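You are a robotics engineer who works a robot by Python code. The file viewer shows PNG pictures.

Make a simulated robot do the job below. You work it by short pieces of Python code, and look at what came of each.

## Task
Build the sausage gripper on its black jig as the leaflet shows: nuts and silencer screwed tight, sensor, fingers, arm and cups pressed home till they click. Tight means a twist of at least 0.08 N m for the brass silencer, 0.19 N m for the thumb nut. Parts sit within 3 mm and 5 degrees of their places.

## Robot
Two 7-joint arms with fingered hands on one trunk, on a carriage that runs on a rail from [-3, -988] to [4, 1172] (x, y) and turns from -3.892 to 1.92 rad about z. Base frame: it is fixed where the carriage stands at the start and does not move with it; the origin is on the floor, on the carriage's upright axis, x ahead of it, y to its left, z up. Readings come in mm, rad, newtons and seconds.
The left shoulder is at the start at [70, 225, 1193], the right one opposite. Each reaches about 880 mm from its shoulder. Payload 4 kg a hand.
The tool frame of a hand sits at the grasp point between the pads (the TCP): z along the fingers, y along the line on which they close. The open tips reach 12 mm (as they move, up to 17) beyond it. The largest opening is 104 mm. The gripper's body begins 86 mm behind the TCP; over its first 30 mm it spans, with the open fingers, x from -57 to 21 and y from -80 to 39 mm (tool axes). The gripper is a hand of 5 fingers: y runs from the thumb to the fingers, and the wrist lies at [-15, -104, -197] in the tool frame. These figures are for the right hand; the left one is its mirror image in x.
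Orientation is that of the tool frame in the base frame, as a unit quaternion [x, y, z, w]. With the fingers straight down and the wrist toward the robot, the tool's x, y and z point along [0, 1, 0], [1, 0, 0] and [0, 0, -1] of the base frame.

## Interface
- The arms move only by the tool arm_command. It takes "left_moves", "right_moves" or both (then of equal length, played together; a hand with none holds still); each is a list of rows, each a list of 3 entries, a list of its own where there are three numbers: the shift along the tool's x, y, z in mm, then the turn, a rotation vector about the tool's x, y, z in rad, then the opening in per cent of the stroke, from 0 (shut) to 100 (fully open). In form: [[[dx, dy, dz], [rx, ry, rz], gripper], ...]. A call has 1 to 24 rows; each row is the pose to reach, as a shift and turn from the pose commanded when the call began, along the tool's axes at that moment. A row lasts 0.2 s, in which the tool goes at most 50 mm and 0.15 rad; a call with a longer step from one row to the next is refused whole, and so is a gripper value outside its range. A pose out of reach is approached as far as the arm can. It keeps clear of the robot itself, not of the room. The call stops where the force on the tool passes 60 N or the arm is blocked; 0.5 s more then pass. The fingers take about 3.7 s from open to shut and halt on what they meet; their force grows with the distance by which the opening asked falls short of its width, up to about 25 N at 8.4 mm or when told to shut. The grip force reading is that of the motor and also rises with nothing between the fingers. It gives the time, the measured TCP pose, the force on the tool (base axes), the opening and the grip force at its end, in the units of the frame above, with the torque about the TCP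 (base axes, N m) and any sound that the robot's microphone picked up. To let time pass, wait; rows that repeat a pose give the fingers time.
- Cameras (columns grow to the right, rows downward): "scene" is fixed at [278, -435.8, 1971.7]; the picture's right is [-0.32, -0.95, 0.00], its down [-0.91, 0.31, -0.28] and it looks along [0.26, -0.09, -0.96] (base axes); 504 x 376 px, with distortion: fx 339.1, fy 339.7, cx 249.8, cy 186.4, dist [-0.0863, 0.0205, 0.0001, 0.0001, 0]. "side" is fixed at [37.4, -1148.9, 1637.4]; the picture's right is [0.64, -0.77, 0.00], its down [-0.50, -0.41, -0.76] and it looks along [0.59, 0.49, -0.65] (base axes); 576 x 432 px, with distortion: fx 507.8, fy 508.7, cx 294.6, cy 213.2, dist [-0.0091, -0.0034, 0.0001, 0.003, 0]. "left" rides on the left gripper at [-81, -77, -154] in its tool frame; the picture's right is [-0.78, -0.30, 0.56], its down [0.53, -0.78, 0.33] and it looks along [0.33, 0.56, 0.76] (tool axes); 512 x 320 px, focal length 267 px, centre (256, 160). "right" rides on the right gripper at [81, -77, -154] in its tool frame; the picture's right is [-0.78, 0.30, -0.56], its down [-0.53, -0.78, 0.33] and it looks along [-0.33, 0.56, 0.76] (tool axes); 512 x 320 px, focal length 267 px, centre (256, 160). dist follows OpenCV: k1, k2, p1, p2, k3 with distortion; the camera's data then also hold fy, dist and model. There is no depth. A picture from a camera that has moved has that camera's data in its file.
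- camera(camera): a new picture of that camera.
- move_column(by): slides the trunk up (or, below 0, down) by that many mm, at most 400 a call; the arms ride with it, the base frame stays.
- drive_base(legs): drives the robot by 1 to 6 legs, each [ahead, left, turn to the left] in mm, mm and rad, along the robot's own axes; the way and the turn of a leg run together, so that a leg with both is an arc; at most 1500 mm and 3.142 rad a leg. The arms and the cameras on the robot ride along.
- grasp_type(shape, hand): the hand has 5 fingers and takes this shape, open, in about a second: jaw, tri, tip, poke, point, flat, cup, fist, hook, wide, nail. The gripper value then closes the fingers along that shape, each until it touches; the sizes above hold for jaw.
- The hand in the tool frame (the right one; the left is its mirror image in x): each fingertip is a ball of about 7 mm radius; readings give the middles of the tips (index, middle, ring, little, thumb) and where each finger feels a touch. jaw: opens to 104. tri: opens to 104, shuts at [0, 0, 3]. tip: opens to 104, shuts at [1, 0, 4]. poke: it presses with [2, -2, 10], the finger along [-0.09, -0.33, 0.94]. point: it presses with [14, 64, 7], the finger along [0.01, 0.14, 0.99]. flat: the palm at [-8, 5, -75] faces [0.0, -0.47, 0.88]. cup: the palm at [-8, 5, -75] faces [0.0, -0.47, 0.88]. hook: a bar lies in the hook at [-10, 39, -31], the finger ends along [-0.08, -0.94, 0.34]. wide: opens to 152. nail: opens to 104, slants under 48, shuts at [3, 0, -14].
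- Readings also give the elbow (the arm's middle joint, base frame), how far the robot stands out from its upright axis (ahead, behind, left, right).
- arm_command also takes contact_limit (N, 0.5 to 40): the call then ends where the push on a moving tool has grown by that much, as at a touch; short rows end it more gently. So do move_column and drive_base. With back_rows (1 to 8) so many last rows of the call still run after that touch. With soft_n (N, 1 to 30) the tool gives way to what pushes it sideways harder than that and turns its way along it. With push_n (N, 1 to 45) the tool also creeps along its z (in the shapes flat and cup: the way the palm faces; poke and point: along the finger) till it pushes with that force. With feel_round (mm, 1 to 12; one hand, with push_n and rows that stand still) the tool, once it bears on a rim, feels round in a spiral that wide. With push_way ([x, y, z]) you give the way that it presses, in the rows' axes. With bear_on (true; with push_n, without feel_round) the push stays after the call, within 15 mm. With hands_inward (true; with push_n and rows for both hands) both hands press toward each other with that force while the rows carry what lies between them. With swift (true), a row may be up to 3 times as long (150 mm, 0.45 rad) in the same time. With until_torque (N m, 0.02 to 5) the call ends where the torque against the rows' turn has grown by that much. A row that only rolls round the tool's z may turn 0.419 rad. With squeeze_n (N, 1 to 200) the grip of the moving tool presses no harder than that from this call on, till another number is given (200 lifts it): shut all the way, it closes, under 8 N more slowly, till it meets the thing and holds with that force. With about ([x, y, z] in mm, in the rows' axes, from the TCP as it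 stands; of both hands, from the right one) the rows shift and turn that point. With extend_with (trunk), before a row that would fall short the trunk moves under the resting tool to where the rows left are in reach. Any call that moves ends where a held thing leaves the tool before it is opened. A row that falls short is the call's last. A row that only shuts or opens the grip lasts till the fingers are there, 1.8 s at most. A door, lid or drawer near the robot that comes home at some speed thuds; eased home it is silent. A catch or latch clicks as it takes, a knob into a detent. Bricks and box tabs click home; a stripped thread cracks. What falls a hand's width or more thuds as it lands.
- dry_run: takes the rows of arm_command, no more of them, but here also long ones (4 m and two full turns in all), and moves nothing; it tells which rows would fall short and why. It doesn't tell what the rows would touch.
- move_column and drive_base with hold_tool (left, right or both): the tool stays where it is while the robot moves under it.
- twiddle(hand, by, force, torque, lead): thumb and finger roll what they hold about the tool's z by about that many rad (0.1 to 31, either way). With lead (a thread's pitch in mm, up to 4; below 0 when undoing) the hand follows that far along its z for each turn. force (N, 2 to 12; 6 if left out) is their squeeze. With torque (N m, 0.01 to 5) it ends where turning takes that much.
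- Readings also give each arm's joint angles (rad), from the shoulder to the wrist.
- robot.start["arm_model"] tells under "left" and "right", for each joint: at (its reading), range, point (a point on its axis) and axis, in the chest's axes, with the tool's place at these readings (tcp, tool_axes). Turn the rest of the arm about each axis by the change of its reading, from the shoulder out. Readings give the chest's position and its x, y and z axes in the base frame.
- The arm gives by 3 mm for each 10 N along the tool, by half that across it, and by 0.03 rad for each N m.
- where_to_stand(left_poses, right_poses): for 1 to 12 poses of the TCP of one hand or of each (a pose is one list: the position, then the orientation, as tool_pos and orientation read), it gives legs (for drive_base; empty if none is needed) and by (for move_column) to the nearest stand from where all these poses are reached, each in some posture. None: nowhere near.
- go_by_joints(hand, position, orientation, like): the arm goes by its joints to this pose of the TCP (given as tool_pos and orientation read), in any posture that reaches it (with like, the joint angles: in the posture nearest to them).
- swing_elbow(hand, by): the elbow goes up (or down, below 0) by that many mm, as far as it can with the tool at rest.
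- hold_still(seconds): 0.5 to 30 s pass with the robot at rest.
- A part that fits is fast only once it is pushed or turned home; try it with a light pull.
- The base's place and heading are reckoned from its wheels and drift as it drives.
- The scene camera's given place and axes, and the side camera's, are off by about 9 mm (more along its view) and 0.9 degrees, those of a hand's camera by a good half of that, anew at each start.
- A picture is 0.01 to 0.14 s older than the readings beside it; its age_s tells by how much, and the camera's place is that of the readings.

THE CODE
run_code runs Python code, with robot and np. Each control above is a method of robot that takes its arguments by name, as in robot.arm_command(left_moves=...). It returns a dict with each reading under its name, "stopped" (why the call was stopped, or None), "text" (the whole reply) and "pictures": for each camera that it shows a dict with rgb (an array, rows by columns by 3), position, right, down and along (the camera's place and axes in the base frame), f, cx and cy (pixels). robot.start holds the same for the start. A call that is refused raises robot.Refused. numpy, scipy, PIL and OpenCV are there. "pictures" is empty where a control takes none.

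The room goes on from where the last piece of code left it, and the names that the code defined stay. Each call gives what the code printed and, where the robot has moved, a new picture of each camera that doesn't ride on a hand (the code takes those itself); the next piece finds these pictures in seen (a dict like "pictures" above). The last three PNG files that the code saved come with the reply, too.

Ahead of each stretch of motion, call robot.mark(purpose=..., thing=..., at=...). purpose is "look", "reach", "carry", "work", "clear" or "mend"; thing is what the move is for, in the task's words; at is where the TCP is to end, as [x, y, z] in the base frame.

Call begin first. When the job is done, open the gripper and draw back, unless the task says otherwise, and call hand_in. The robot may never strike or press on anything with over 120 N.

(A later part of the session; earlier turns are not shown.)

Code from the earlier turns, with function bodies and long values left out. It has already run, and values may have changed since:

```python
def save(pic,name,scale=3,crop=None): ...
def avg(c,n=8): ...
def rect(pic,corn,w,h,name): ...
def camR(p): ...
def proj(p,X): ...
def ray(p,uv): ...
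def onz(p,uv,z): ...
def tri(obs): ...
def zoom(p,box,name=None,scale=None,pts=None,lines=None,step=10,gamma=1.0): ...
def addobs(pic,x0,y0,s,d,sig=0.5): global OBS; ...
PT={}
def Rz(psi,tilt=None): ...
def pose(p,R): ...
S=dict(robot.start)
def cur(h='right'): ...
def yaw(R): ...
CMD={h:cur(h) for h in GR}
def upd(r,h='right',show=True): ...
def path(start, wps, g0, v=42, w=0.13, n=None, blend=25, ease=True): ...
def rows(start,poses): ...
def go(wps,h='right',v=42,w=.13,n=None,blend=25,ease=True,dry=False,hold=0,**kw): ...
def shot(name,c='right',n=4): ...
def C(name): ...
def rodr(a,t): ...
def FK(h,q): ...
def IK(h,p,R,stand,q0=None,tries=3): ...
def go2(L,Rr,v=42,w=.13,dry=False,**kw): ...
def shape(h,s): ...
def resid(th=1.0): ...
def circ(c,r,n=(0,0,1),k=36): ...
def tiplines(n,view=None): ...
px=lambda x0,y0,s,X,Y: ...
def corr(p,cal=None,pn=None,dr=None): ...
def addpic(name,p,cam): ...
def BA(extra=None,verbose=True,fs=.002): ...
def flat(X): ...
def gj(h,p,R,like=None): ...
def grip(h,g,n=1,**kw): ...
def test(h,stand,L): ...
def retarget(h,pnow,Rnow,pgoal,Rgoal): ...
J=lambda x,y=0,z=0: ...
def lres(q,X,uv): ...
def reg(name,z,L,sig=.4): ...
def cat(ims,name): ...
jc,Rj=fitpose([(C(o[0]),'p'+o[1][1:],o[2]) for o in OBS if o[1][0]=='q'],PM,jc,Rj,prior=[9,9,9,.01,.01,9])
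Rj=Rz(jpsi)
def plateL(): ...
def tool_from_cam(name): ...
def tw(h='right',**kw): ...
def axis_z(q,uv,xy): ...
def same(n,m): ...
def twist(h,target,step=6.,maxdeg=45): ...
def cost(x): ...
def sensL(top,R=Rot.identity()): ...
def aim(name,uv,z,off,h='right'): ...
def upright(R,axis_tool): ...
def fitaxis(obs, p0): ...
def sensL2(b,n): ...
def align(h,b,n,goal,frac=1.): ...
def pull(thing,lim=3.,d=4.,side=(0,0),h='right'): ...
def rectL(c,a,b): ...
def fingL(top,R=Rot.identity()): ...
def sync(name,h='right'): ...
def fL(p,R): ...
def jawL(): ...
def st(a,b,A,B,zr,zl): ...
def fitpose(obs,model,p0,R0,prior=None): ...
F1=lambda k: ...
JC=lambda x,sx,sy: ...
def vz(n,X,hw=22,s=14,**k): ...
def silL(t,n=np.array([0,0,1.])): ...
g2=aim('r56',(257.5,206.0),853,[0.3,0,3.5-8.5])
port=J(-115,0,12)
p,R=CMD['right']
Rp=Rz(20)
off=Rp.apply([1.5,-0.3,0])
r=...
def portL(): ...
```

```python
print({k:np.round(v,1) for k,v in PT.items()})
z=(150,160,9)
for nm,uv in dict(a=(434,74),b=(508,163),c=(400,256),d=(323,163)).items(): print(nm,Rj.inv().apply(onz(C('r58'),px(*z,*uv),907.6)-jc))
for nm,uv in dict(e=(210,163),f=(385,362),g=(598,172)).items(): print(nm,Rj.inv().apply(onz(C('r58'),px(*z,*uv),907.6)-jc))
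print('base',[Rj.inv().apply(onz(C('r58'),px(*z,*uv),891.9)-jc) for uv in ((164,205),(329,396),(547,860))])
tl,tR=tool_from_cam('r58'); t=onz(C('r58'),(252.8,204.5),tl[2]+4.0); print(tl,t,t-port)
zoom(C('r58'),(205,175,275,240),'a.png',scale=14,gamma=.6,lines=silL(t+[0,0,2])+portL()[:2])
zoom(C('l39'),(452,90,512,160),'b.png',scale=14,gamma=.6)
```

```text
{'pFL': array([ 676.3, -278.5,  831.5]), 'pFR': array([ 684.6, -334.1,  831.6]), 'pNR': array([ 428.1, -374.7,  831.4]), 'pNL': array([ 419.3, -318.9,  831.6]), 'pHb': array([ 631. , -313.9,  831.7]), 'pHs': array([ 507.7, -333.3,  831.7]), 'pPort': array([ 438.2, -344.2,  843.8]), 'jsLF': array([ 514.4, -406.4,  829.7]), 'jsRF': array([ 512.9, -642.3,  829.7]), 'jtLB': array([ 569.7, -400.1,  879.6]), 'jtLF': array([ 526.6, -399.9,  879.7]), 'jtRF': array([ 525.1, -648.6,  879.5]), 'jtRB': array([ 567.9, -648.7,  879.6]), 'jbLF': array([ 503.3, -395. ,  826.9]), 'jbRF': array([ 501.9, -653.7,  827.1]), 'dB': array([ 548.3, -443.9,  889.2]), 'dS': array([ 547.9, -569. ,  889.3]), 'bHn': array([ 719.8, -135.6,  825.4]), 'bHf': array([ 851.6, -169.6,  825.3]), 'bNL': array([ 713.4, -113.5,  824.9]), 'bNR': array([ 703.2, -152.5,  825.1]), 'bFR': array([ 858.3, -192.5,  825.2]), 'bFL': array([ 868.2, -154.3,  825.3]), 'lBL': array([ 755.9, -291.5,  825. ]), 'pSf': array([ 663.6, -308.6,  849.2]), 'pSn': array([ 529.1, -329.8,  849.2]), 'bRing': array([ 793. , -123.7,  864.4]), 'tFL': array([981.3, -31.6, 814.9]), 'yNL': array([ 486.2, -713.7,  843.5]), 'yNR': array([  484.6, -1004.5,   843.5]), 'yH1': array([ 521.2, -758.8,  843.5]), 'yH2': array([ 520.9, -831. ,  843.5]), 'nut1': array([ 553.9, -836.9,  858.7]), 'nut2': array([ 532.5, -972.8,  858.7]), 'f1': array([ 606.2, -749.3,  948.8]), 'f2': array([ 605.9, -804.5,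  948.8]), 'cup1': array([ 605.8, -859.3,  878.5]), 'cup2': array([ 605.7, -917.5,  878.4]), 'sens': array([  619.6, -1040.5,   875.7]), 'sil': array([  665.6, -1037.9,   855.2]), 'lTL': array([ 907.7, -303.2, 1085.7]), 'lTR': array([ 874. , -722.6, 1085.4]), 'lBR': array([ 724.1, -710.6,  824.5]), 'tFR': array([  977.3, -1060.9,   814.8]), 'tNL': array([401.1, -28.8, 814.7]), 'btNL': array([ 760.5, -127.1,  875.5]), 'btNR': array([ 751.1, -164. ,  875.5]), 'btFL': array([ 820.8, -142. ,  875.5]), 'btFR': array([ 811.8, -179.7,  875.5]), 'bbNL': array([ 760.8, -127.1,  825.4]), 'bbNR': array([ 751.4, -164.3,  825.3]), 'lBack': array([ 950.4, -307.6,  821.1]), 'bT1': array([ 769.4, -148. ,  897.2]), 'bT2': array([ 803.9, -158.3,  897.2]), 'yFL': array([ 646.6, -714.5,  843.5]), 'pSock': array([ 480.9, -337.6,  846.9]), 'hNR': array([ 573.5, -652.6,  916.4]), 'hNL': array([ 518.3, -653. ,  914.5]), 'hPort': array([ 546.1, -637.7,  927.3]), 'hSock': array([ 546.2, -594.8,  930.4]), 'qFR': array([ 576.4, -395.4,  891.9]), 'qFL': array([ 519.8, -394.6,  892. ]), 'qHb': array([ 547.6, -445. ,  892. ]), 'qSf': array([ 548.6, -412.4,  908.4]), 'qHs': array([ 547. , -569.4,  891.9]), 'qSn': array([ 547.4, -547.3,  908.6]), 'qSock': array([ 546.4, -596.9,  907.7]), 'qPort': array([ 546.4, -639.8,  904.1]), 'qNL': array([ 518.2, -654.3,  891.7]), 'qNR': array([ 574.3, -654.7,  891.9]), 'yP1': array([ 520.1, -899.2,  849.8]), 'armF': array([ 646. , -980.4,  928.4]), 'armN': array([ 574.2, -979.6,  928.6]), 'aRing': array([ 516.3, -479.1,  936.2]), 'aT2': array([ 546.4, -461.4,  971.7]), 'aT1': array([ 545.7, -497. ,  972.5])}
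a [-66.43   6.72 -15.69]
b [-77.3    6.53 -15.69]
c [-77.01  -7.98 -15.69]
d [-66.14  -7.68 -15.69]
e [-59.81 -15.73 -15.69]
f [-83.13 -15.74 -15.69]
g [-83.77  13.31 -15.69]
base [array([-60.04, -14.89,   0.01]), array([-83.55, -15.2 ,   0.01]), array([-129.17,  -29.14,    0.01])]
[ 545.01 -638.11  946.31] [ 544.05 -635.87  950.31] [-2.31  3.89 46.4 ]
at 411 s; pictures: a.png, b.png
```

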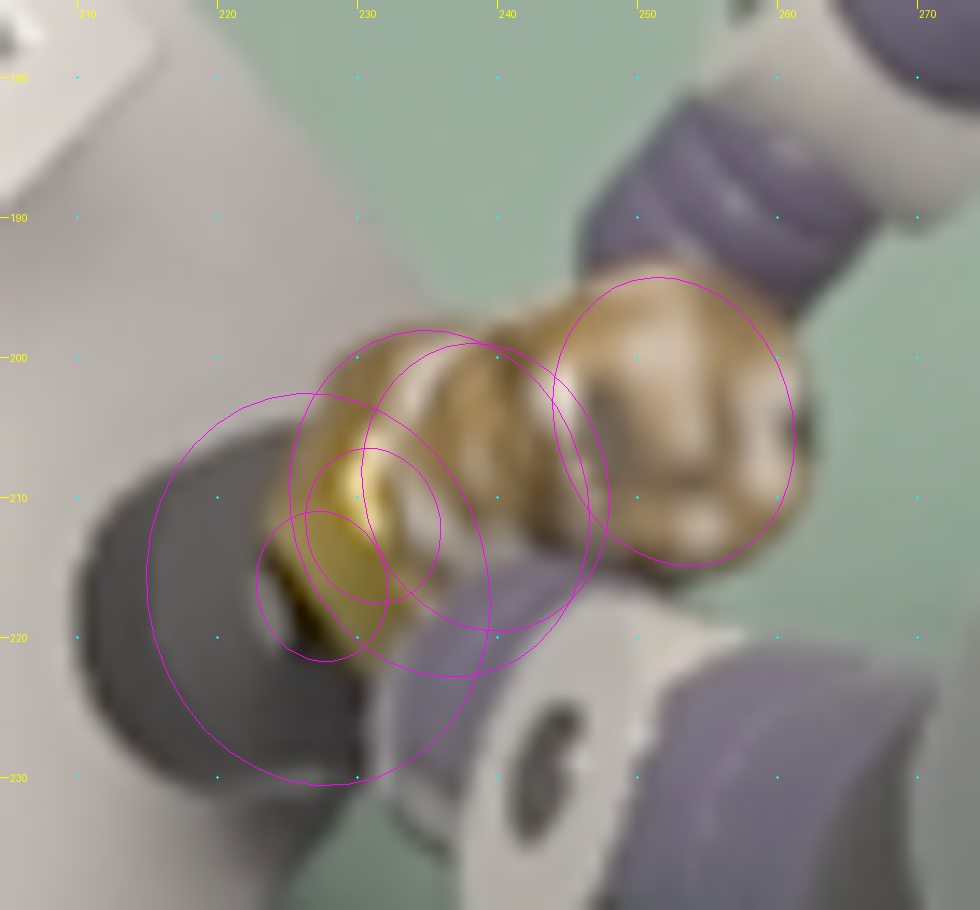

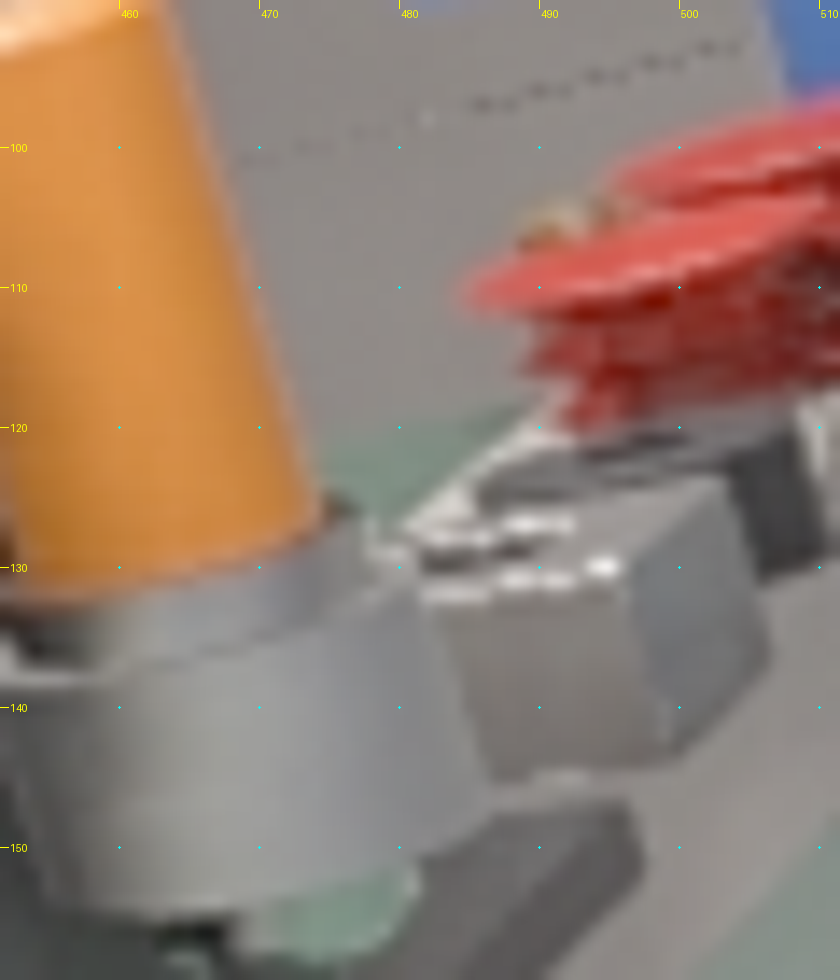

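```python
p,R=CMD['right']
r=go([(p+[0.7,-3.0,-9.5],R)],n=4)
shot('r59'); shot('l41','left'); same('l41','l34')
def portL():
    sq=lambda a,b:np.array([J(-72+i*a,j*b,15.6) for i,j in((1,1),(1,-1),(-1,-1),(-1,1),(1,1))])
    return [circ(J(-115,0,12),11.3),circ(J(-115,0,12),4.3),circ(J(-115,0,0),11.3),sq(5.45,7.2),sq(11.75,14.7),plateL()[0]]
tl,tR=tool_from_cam('r59'); t=onz(C('r59'),(252.8,204.5),tl[2]+3.2); print(tl,t,t-port)
zoom(C('r59'),(160,155,280,262),'a.png',scale=9,gamma=.7,lines=portL()+silL(t+[0,0,2])[:1])
zoom(C('l41'),(462,80,512,140),'b.png',scale=14,gamma=.6)
```

```text
t=412.0 pos=[ 546.3 -642.6  937.4] yaw=19.79 z=(-0.0023,-0.0033) F=[0.2, -0.4, -0.1] M=[0.01, 0.0, -0.02] open=11.8 grip=4.8 stopped=None
    {'right_touch': [[2.2, 7.8, 3.9], None, None, None, [1.1, -8.0, 3.1]], "right joints allow a turn about the tool's z of": [2.269, -3.491]}
[ 546.58 -642.51  937.09] [ 546.13 -640.52  940.29] [-0.24 -0.77 36.38]
at 412 s; pictures: scene, side, a.png, b.png
```

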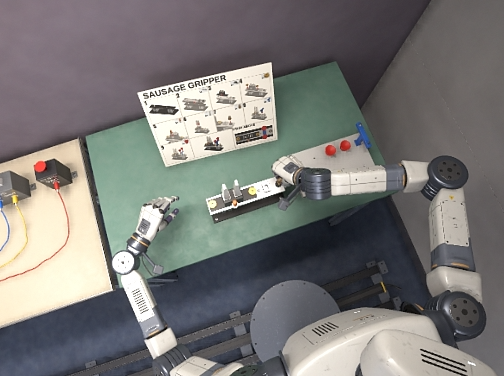

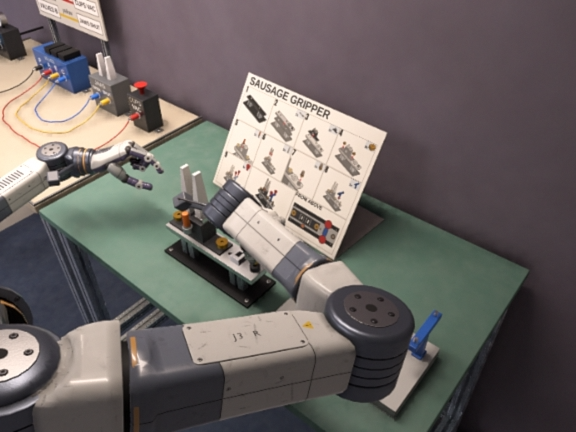

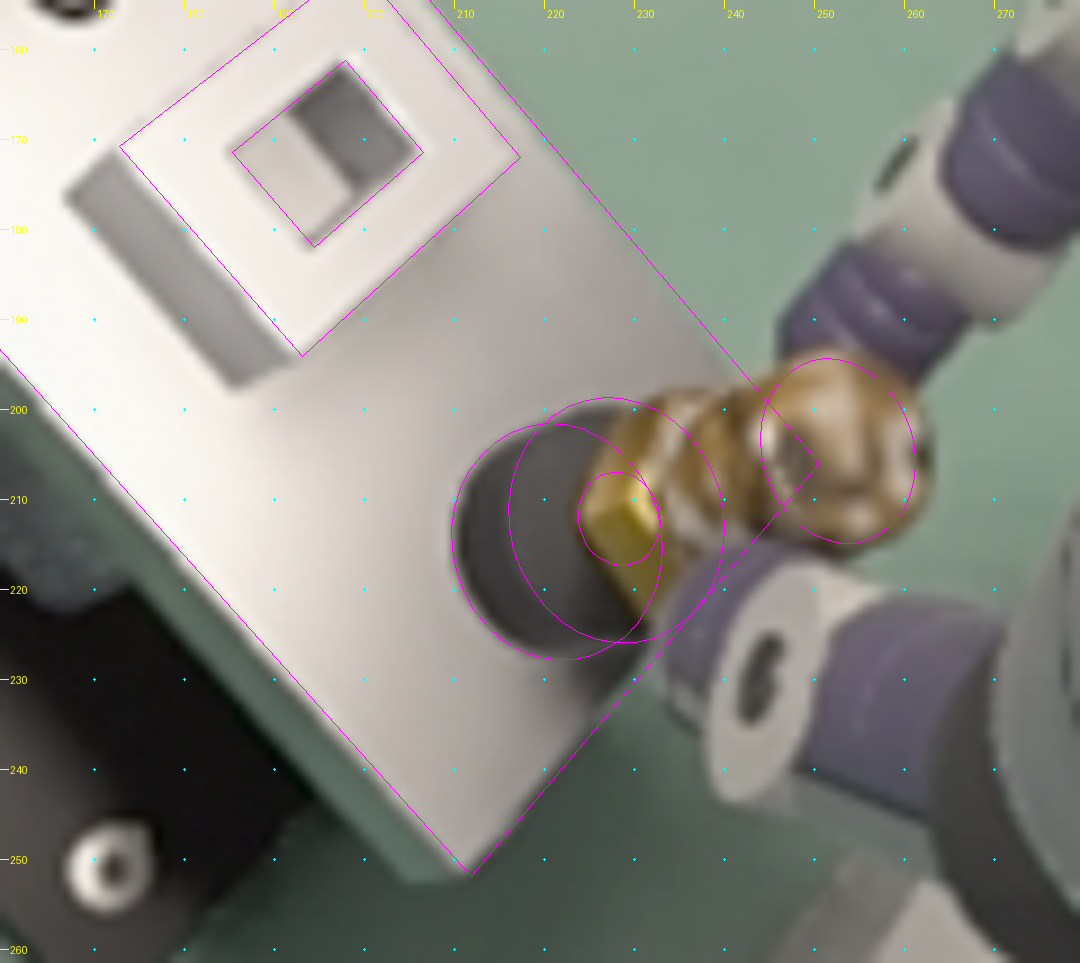

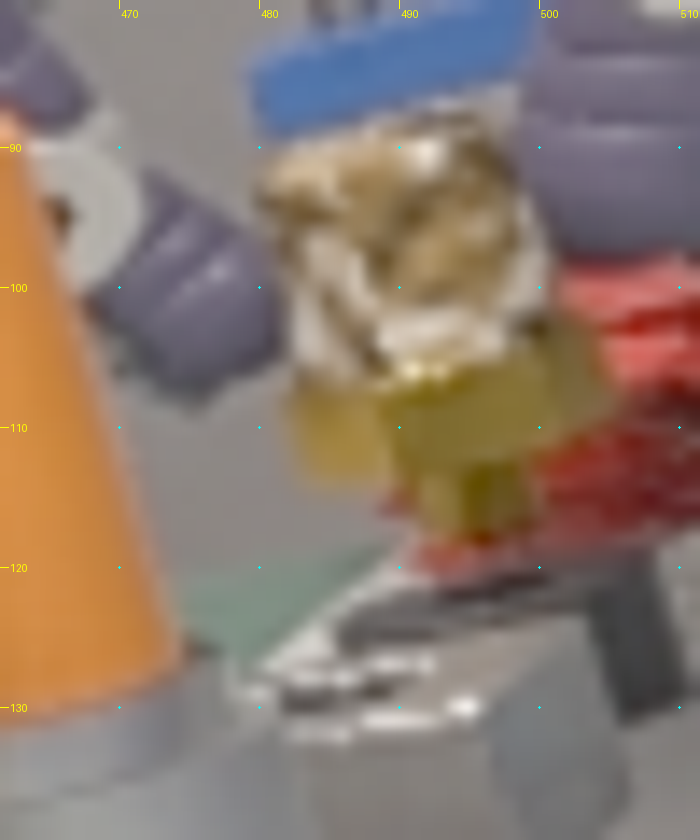

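```python
p,R=CMD['right']
r=go([(p+[-0.1,0.6,-3],R),(p+[-0.1,0.6,-13],R)],v=1.5,ease=False,contact_limit=2.5,blend=1)
shot('r60'); shot('l42','left'); same('l42','l34')
zoom(C('r60'),(160,155,280,262),'a.png',scale=9,gamma=.7,lines=portL())
zoom(C('l42'),(462,80,512,140),'b.png',scale=14,gamma=.6)
```

```text
t=414.5 pos=[ 547.8 -643.2  928.6] yaw=19.79 z=(0.0005,-0.0028) F=[0.6, 0.5, 0.8] M=[0.03, -0.01, 0.0] open=12.5 grip=4.9 stopped=stopped in row 9 (right hand): the force on the tool changed by as much as was asked; the commanded pose now lies on the row's line, as far along as the tool got
    {'right_touch': [[1.6, 7.3, 4.1], None, None, None, [0.9, -7.9, 2.7]], "right joints allow a turn about the tool's z of": [2.269, -3.491], 'stopped in row 9 (right hand)': "the force on the tool changed by as much as was asked; the commanded pose now lies on the row's line, as far along as the tool got"}
at 415 s; pictures: scene, side, a.png, b.png
```

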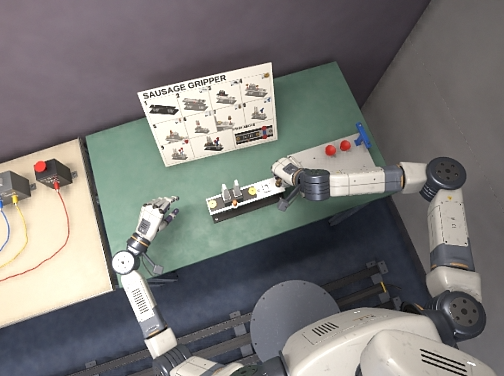

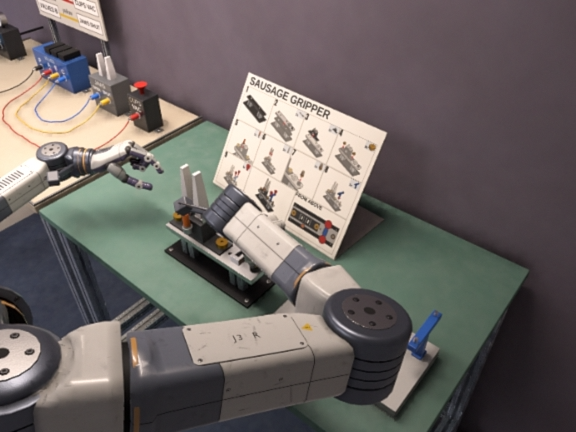

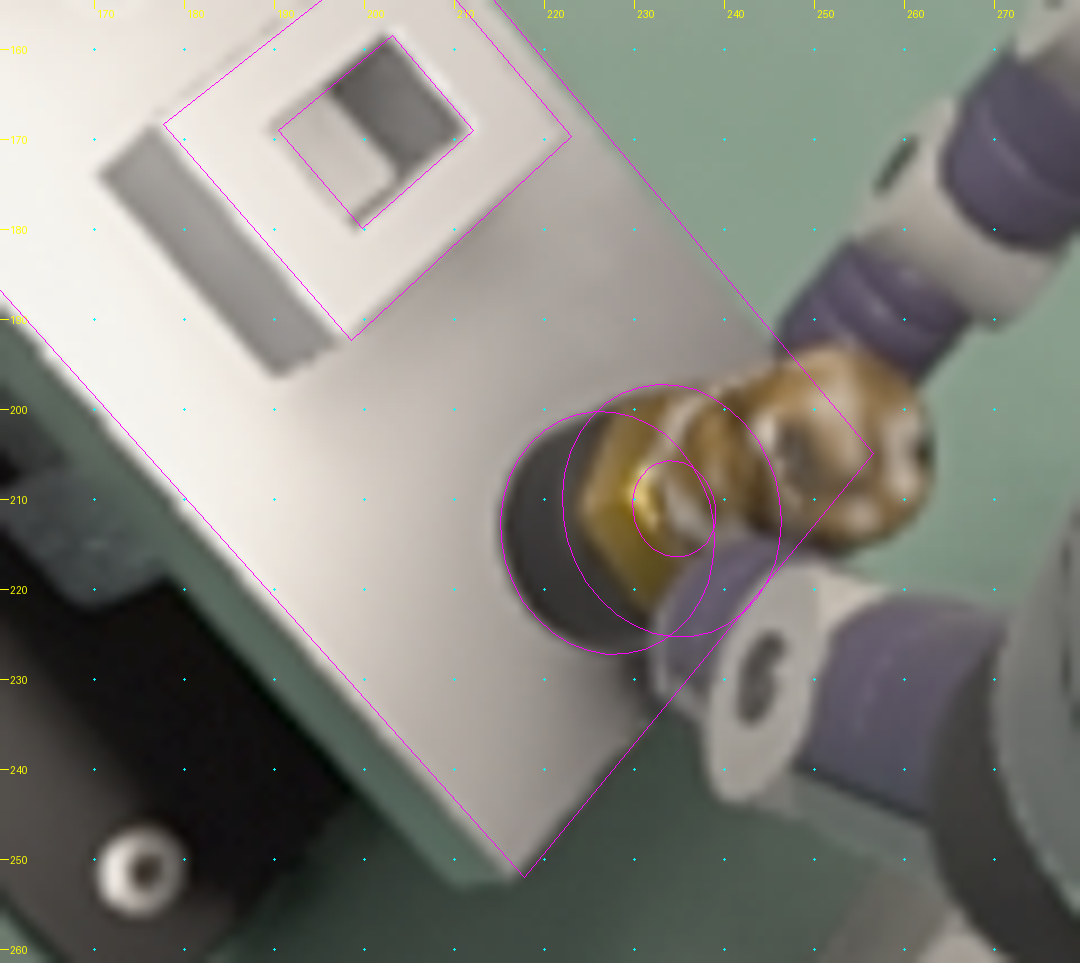

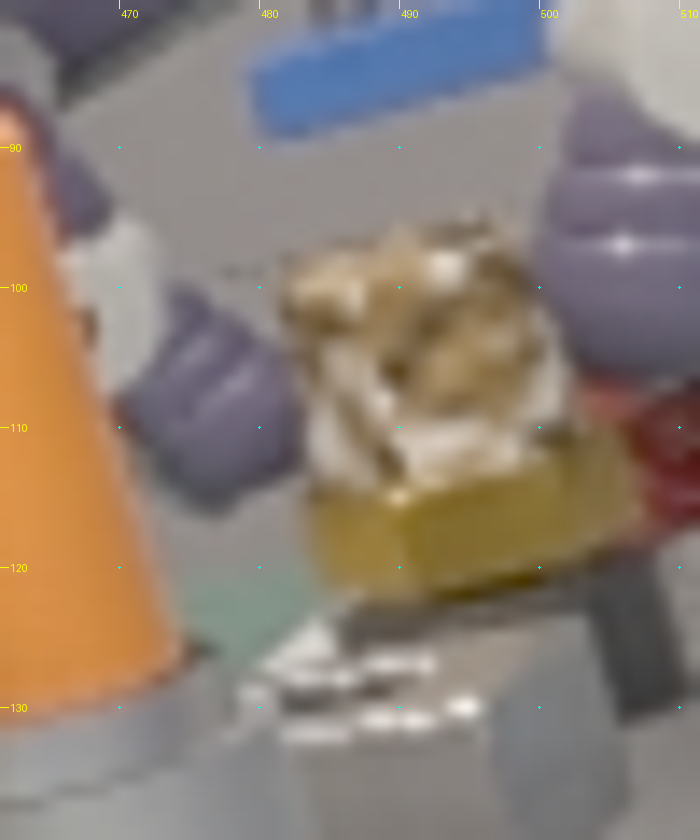

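```python
p,R=CMD['right']
robot.mark(purpose='work',thing='brass silencer',at=[float(p[0]),float(p[1]),float(p[2]-2.5)])
r=tw(by=14,lead=1.0,torque=0.06,force=6)
print(r['text'].split('chest axes')[1])
shot('r61'); shot('l43','left'); same('l43','l34')
zoom(C('r61'),(160,155,280,262),'a.png',scale=9,gamma=.7,lines=portL())
cat([zoom(C(n),(468,80,512,140),scale=14,gamma=.6) for n in ('l42','l43')],'b.png')
```

```text
t=492.3 pos=[ 556.8 -649.5  928.4] yaw=38.05 z=(0.0045,-0.0044) F=[-0.3, -0.5, -0.2] M=[0.05, 0.0, 0.01] open=34.0 grip=0.0 stopped=it turns too hard, or the strokes slip, at about 0.03 N m
    {'fingers rolled': 13.98, 'strokes': 19}
[[0.3, 24.0, 3.7], [-9.2, -3.8, -47.1], [-24.9, -6.6, -55.0], [-35.8, -8.2, -61.9], [-0.2, -25.6, 3.0]]
['fingers rolled: 13.98', 'strokes: 19', 'stopped: it turns too hard, or the strokes slip, at about 0.03 N m']
: [[1.0, -0.004, 0.0], [0.004, 1.0, 0.0], [0.0, 0.0, 1.0]]
fingers rolled: 13.98
strokes: 19
stopped: it turns too hard, or the strokes slip, at about 0.03 N m
at 492 s; pictures: scene, side, a.png, b.png
```

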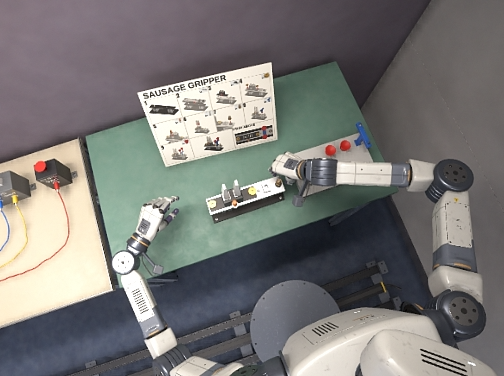

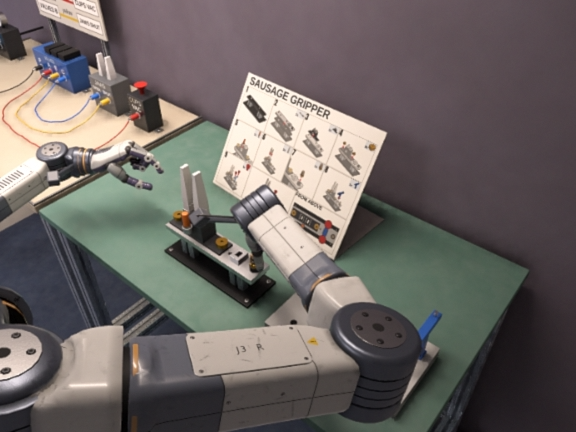

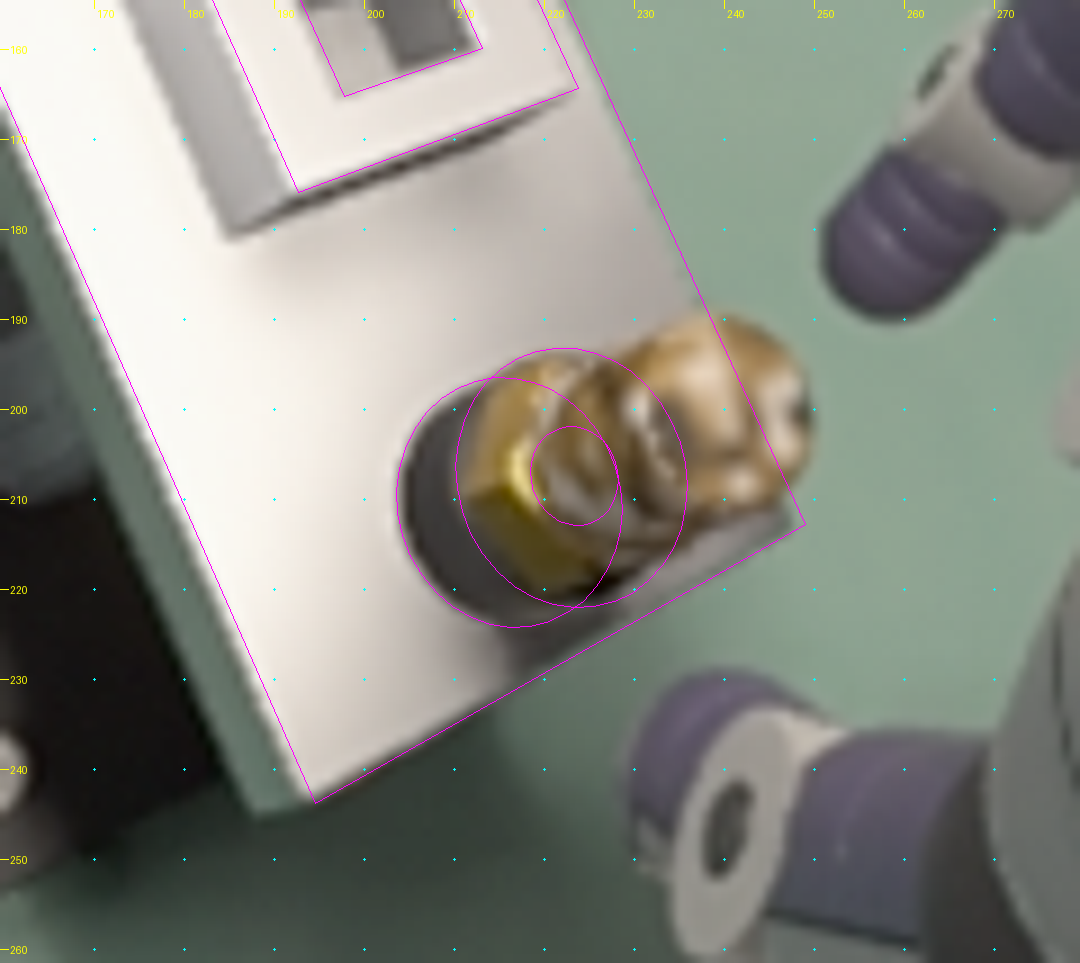

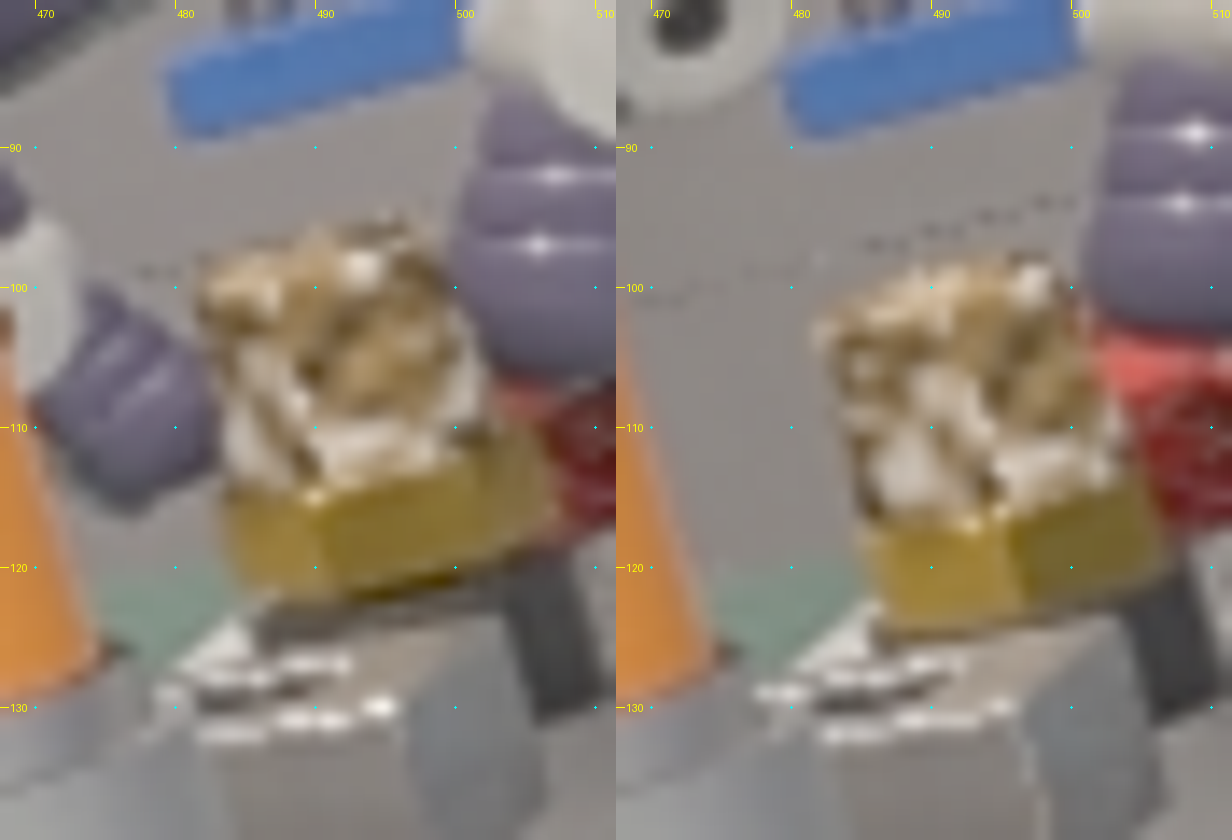

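```python
sync('r61')
robot.mark(purpose='reach',thing='brass silencer',at=[float(port[0]),float(port[1]),923.])
shape('right','tri')
g=np.array([port[0]-0.2,port[1]+0.0,923.])
r=go([(g+[0,0,3],Rz(40),60),(g,Rz(40),30)],hold=2)
shot('r62'); 
zoom(C('r62'),(190,155,310,262),'a.png',scale=9,gamma=.7,lines=portL()+[circ(port+[0,0,23],7.5)])
c=robot.camera(camera='scene'); print([k for k in c])
```

```text
sync [-0.54  0.68 -1.  ] [-0.14 -0.16 18.26]
t=493.2 pos=[ 556.8 -649.5  928.3] yaw=37.95 z=(0.0027,-0.0036) F=[-0.2, -0.2, 0.8] M=[0.01, 0.01, -0.02] open=101.2 grip=0.0 stopped=None
[[7.7, 58.4, 2.5], [-8.9, 52.8, 2.9], [-24.9, -6.6, -55.0], [-35.8, -8.2, -61.9], [0.3, -59.1, 2.5]]
t=497.4 pos=[ 546.9 -637.4  924.2] yaw=40.10 z=(0.0008,0.0018) F=[0.2, 1.1, 0.1] M=[-0.03, 0.03, -0.04] open=28.4 grip=0.1 stopped=None
    {'left_mean force': [-0.11, -0.16, 0.14], 'right_mean force': [0.07, 0.09, -0.02], "right joints allow a turn about the tool's z of": [2.618, -3.142]}
['stopped', 'text', 'taken', 'pictures']
at 497 s; pictures: scene, side, a.png
```

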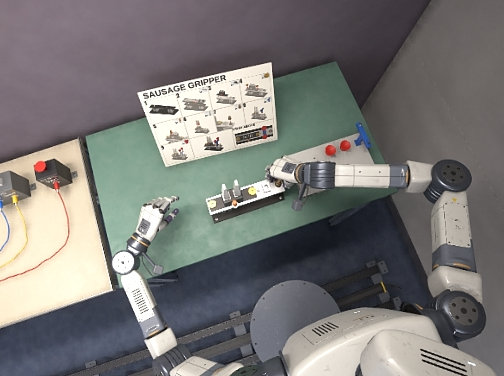

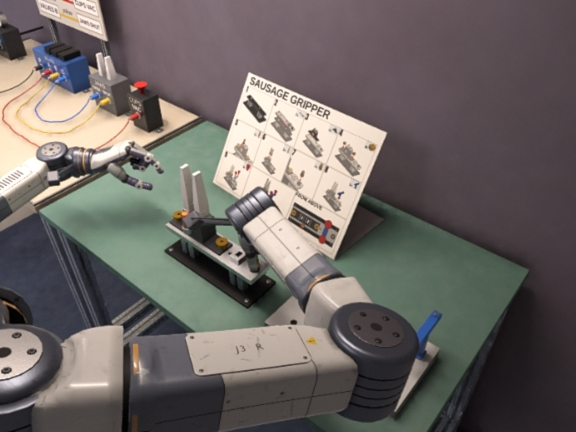

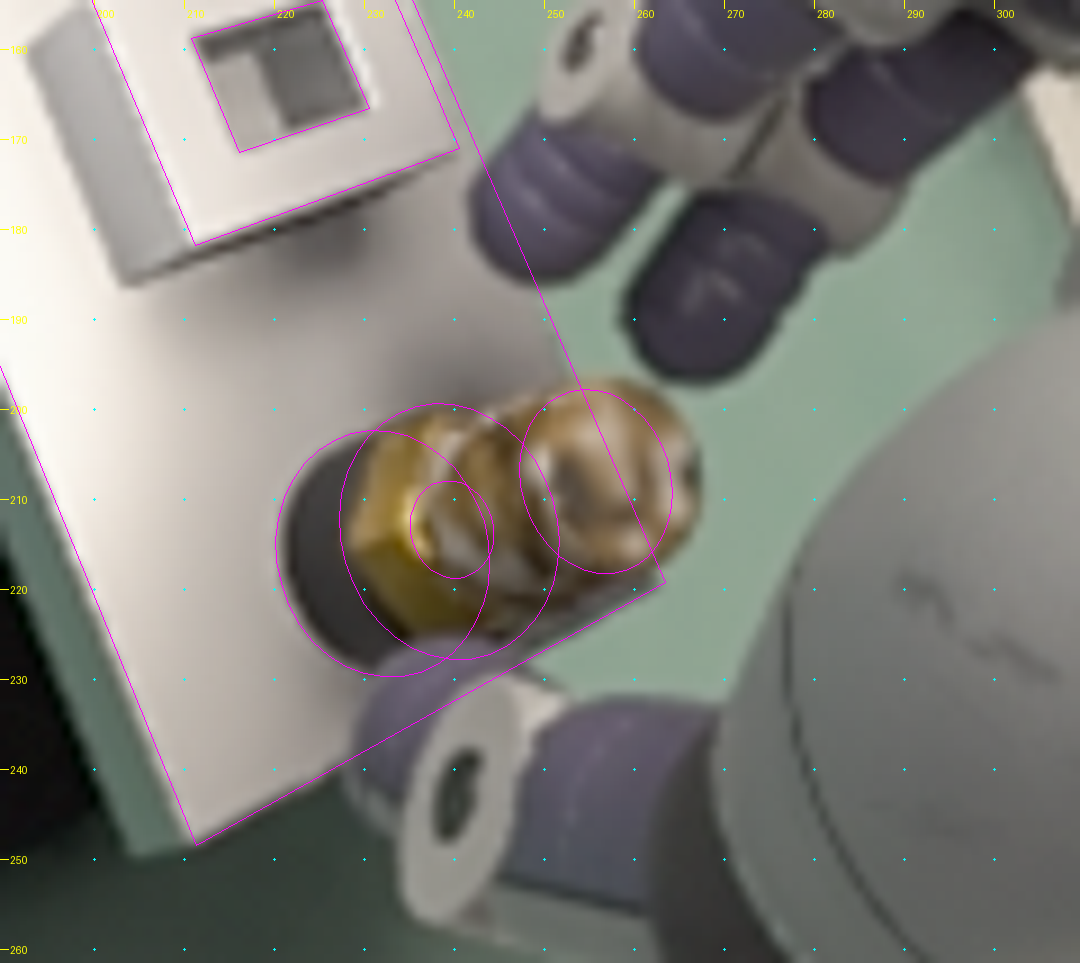

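```python
g=aim('r62',(257.3,207.8),928.5,[0,0.3,-4.5]); print(g-CMD['right'][0]); g[2]=CMD['right'][0][2]-0.5
r=go([(g,Rz(40),22)],n=2,ease=False)
r=grip('right',0,n=3,squeeze_n=14)
shot('r63'); shot('l44','left'); same('l44','l34')
zoom(C('r63'),(190,155,310,262),'a.png',scale=9,gamma=.7)
cat([zoom(C(n),(468,80,512,140),scale=14,gamma=.6) for n in ('l43','l44')],'b.png')
```

```text
seen [ 546.41 -640.02  928.5 ] in tool [-1.73 -0.74 -4.37] tool [ 545.86 -638.21  924.13] read [ 546.9 -637.4  924.2] cmd [ 546.17 -639.75  923.  ]
[ 0.32 -1.99 -0.13]
t=498.2 pos=[ 546.9 -642.   923.1] yaw=40.10 z=(-0.0010,0.0027) F=[-0.4, -0.2, 1.0] M=[0.01, -0.03, 0.0] open=23.0 grip=0.0 stopped=None
    {"right joints allow a turn about the tool's z of": [2.618, -3.142]}
t=499.9 pos=[ 547.  -642.   922.8] yaw=40.10 z=(0.0008,0.0018) F=[0.6, 0.5, 0.1] M=[-0.04, -0.02, 0.01] open=9.6 grip=9.6 stopped=None
    {'left_mean force': [-0.01, -0.12, -0.09], 'right_mean force': [0.47, -0.14, -0.01], 'right_touch': [[7.2, 7.7, 4.1], [-4.9, 8.1, 9.6], None, None, [0.8, -7.8, 2.6]], "right joints allow a turn about the tool's z of": [2.618, -3.142]}
[[8.6, 12.4, 3.9], [-8.5, 10.7, 3.8], [-24.8, -5.8, -63.4], [-36.2, -7.9, -68.0], [0.7, -13.5, 2.5]]
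at 500 s; pictures: scene, side, a.png, b.png
```

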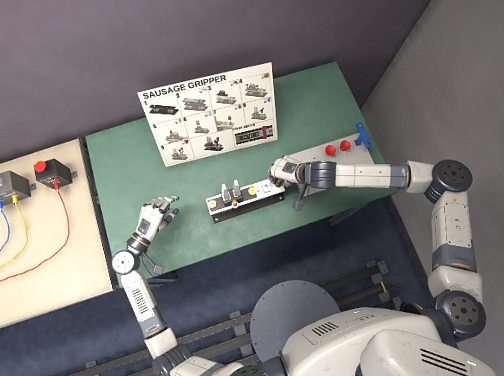

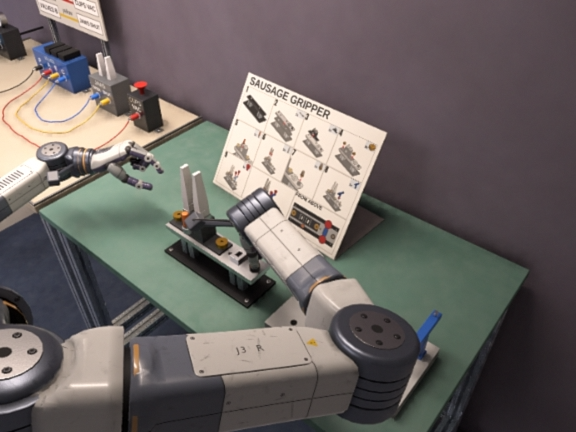

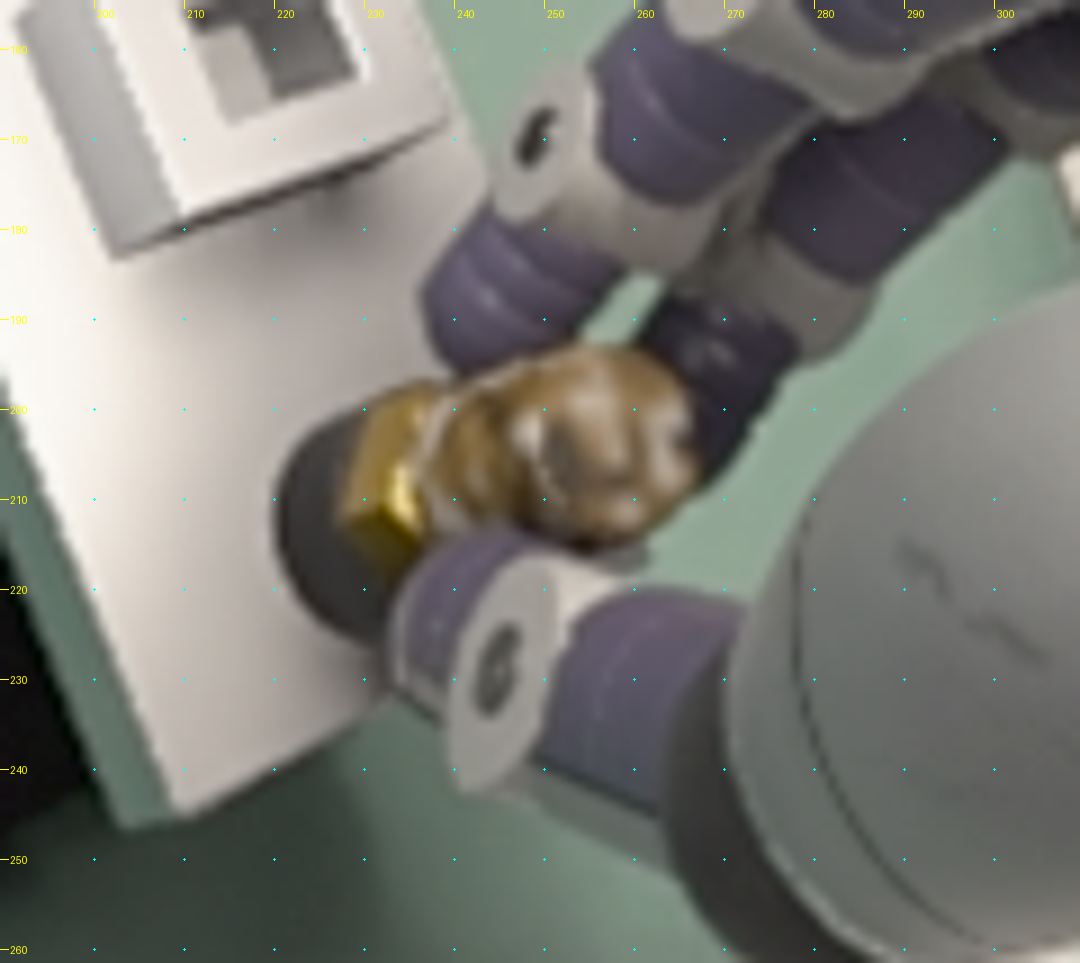

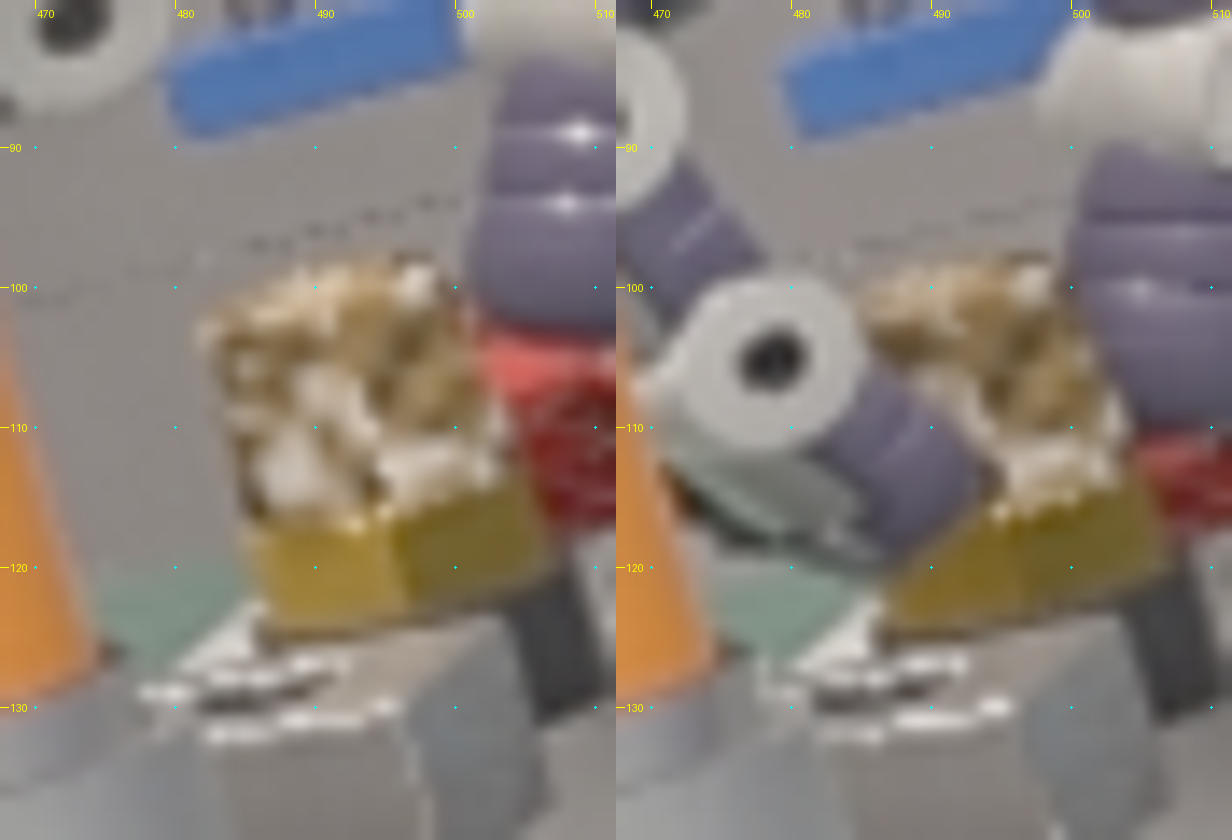

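```python
p,R=CMD['right']
robot.mark(purpose='work',thing='brass silencer',at=[float(x) for x in p])
r=go([(p,Rz(-20))],n=18,ease=False,until_torque=0.10)
shot('r64'); shot('l45','left'); same('l45','l34')
zoom(C('r64'),(190,155,310,262),'a.png',scale=9,gamma=.7)
cat([zoom(C(n),(468,80,512,140),scale=14,gamma=.6) for n in ('l44','l45')],'b.png'); print(r['right_fingertips'])
```

```text
t=503.2 pos=[ 546.4 -641.5  922.9] yaw=15.53 z=(0.0061,0.0080) F=[1.0, 0.3, 0.2] M=[0.0, -0.07, 0.09] open=8.0 grip=13.5 stopped=stopped in row 8 (right hand): the torque grew by the amount asked; the commanded pose is now the measured one
    {'right_touch': [[5.9, 7.1, 4.3], [-6.3, 7.4, 11.2], None, None, [-1.4, -8.3, 3.4]], "right joints allow a turn about the tool's z of": [2.094, -3.665], 'stopped in row 8 (right hand)': 'the torque grew by the amount asked; the commanded pose is now the measured one'}
[[8.8, 10.9, 4.7], [-10.4, 10.7, 3.5], [-24.2, -4.9, -65.0], [-37.3, -6.8, -70.2], [-1.5, -13.4, 2.8]]
at 503 s; pictures: scene, side, a.png, b.png
```

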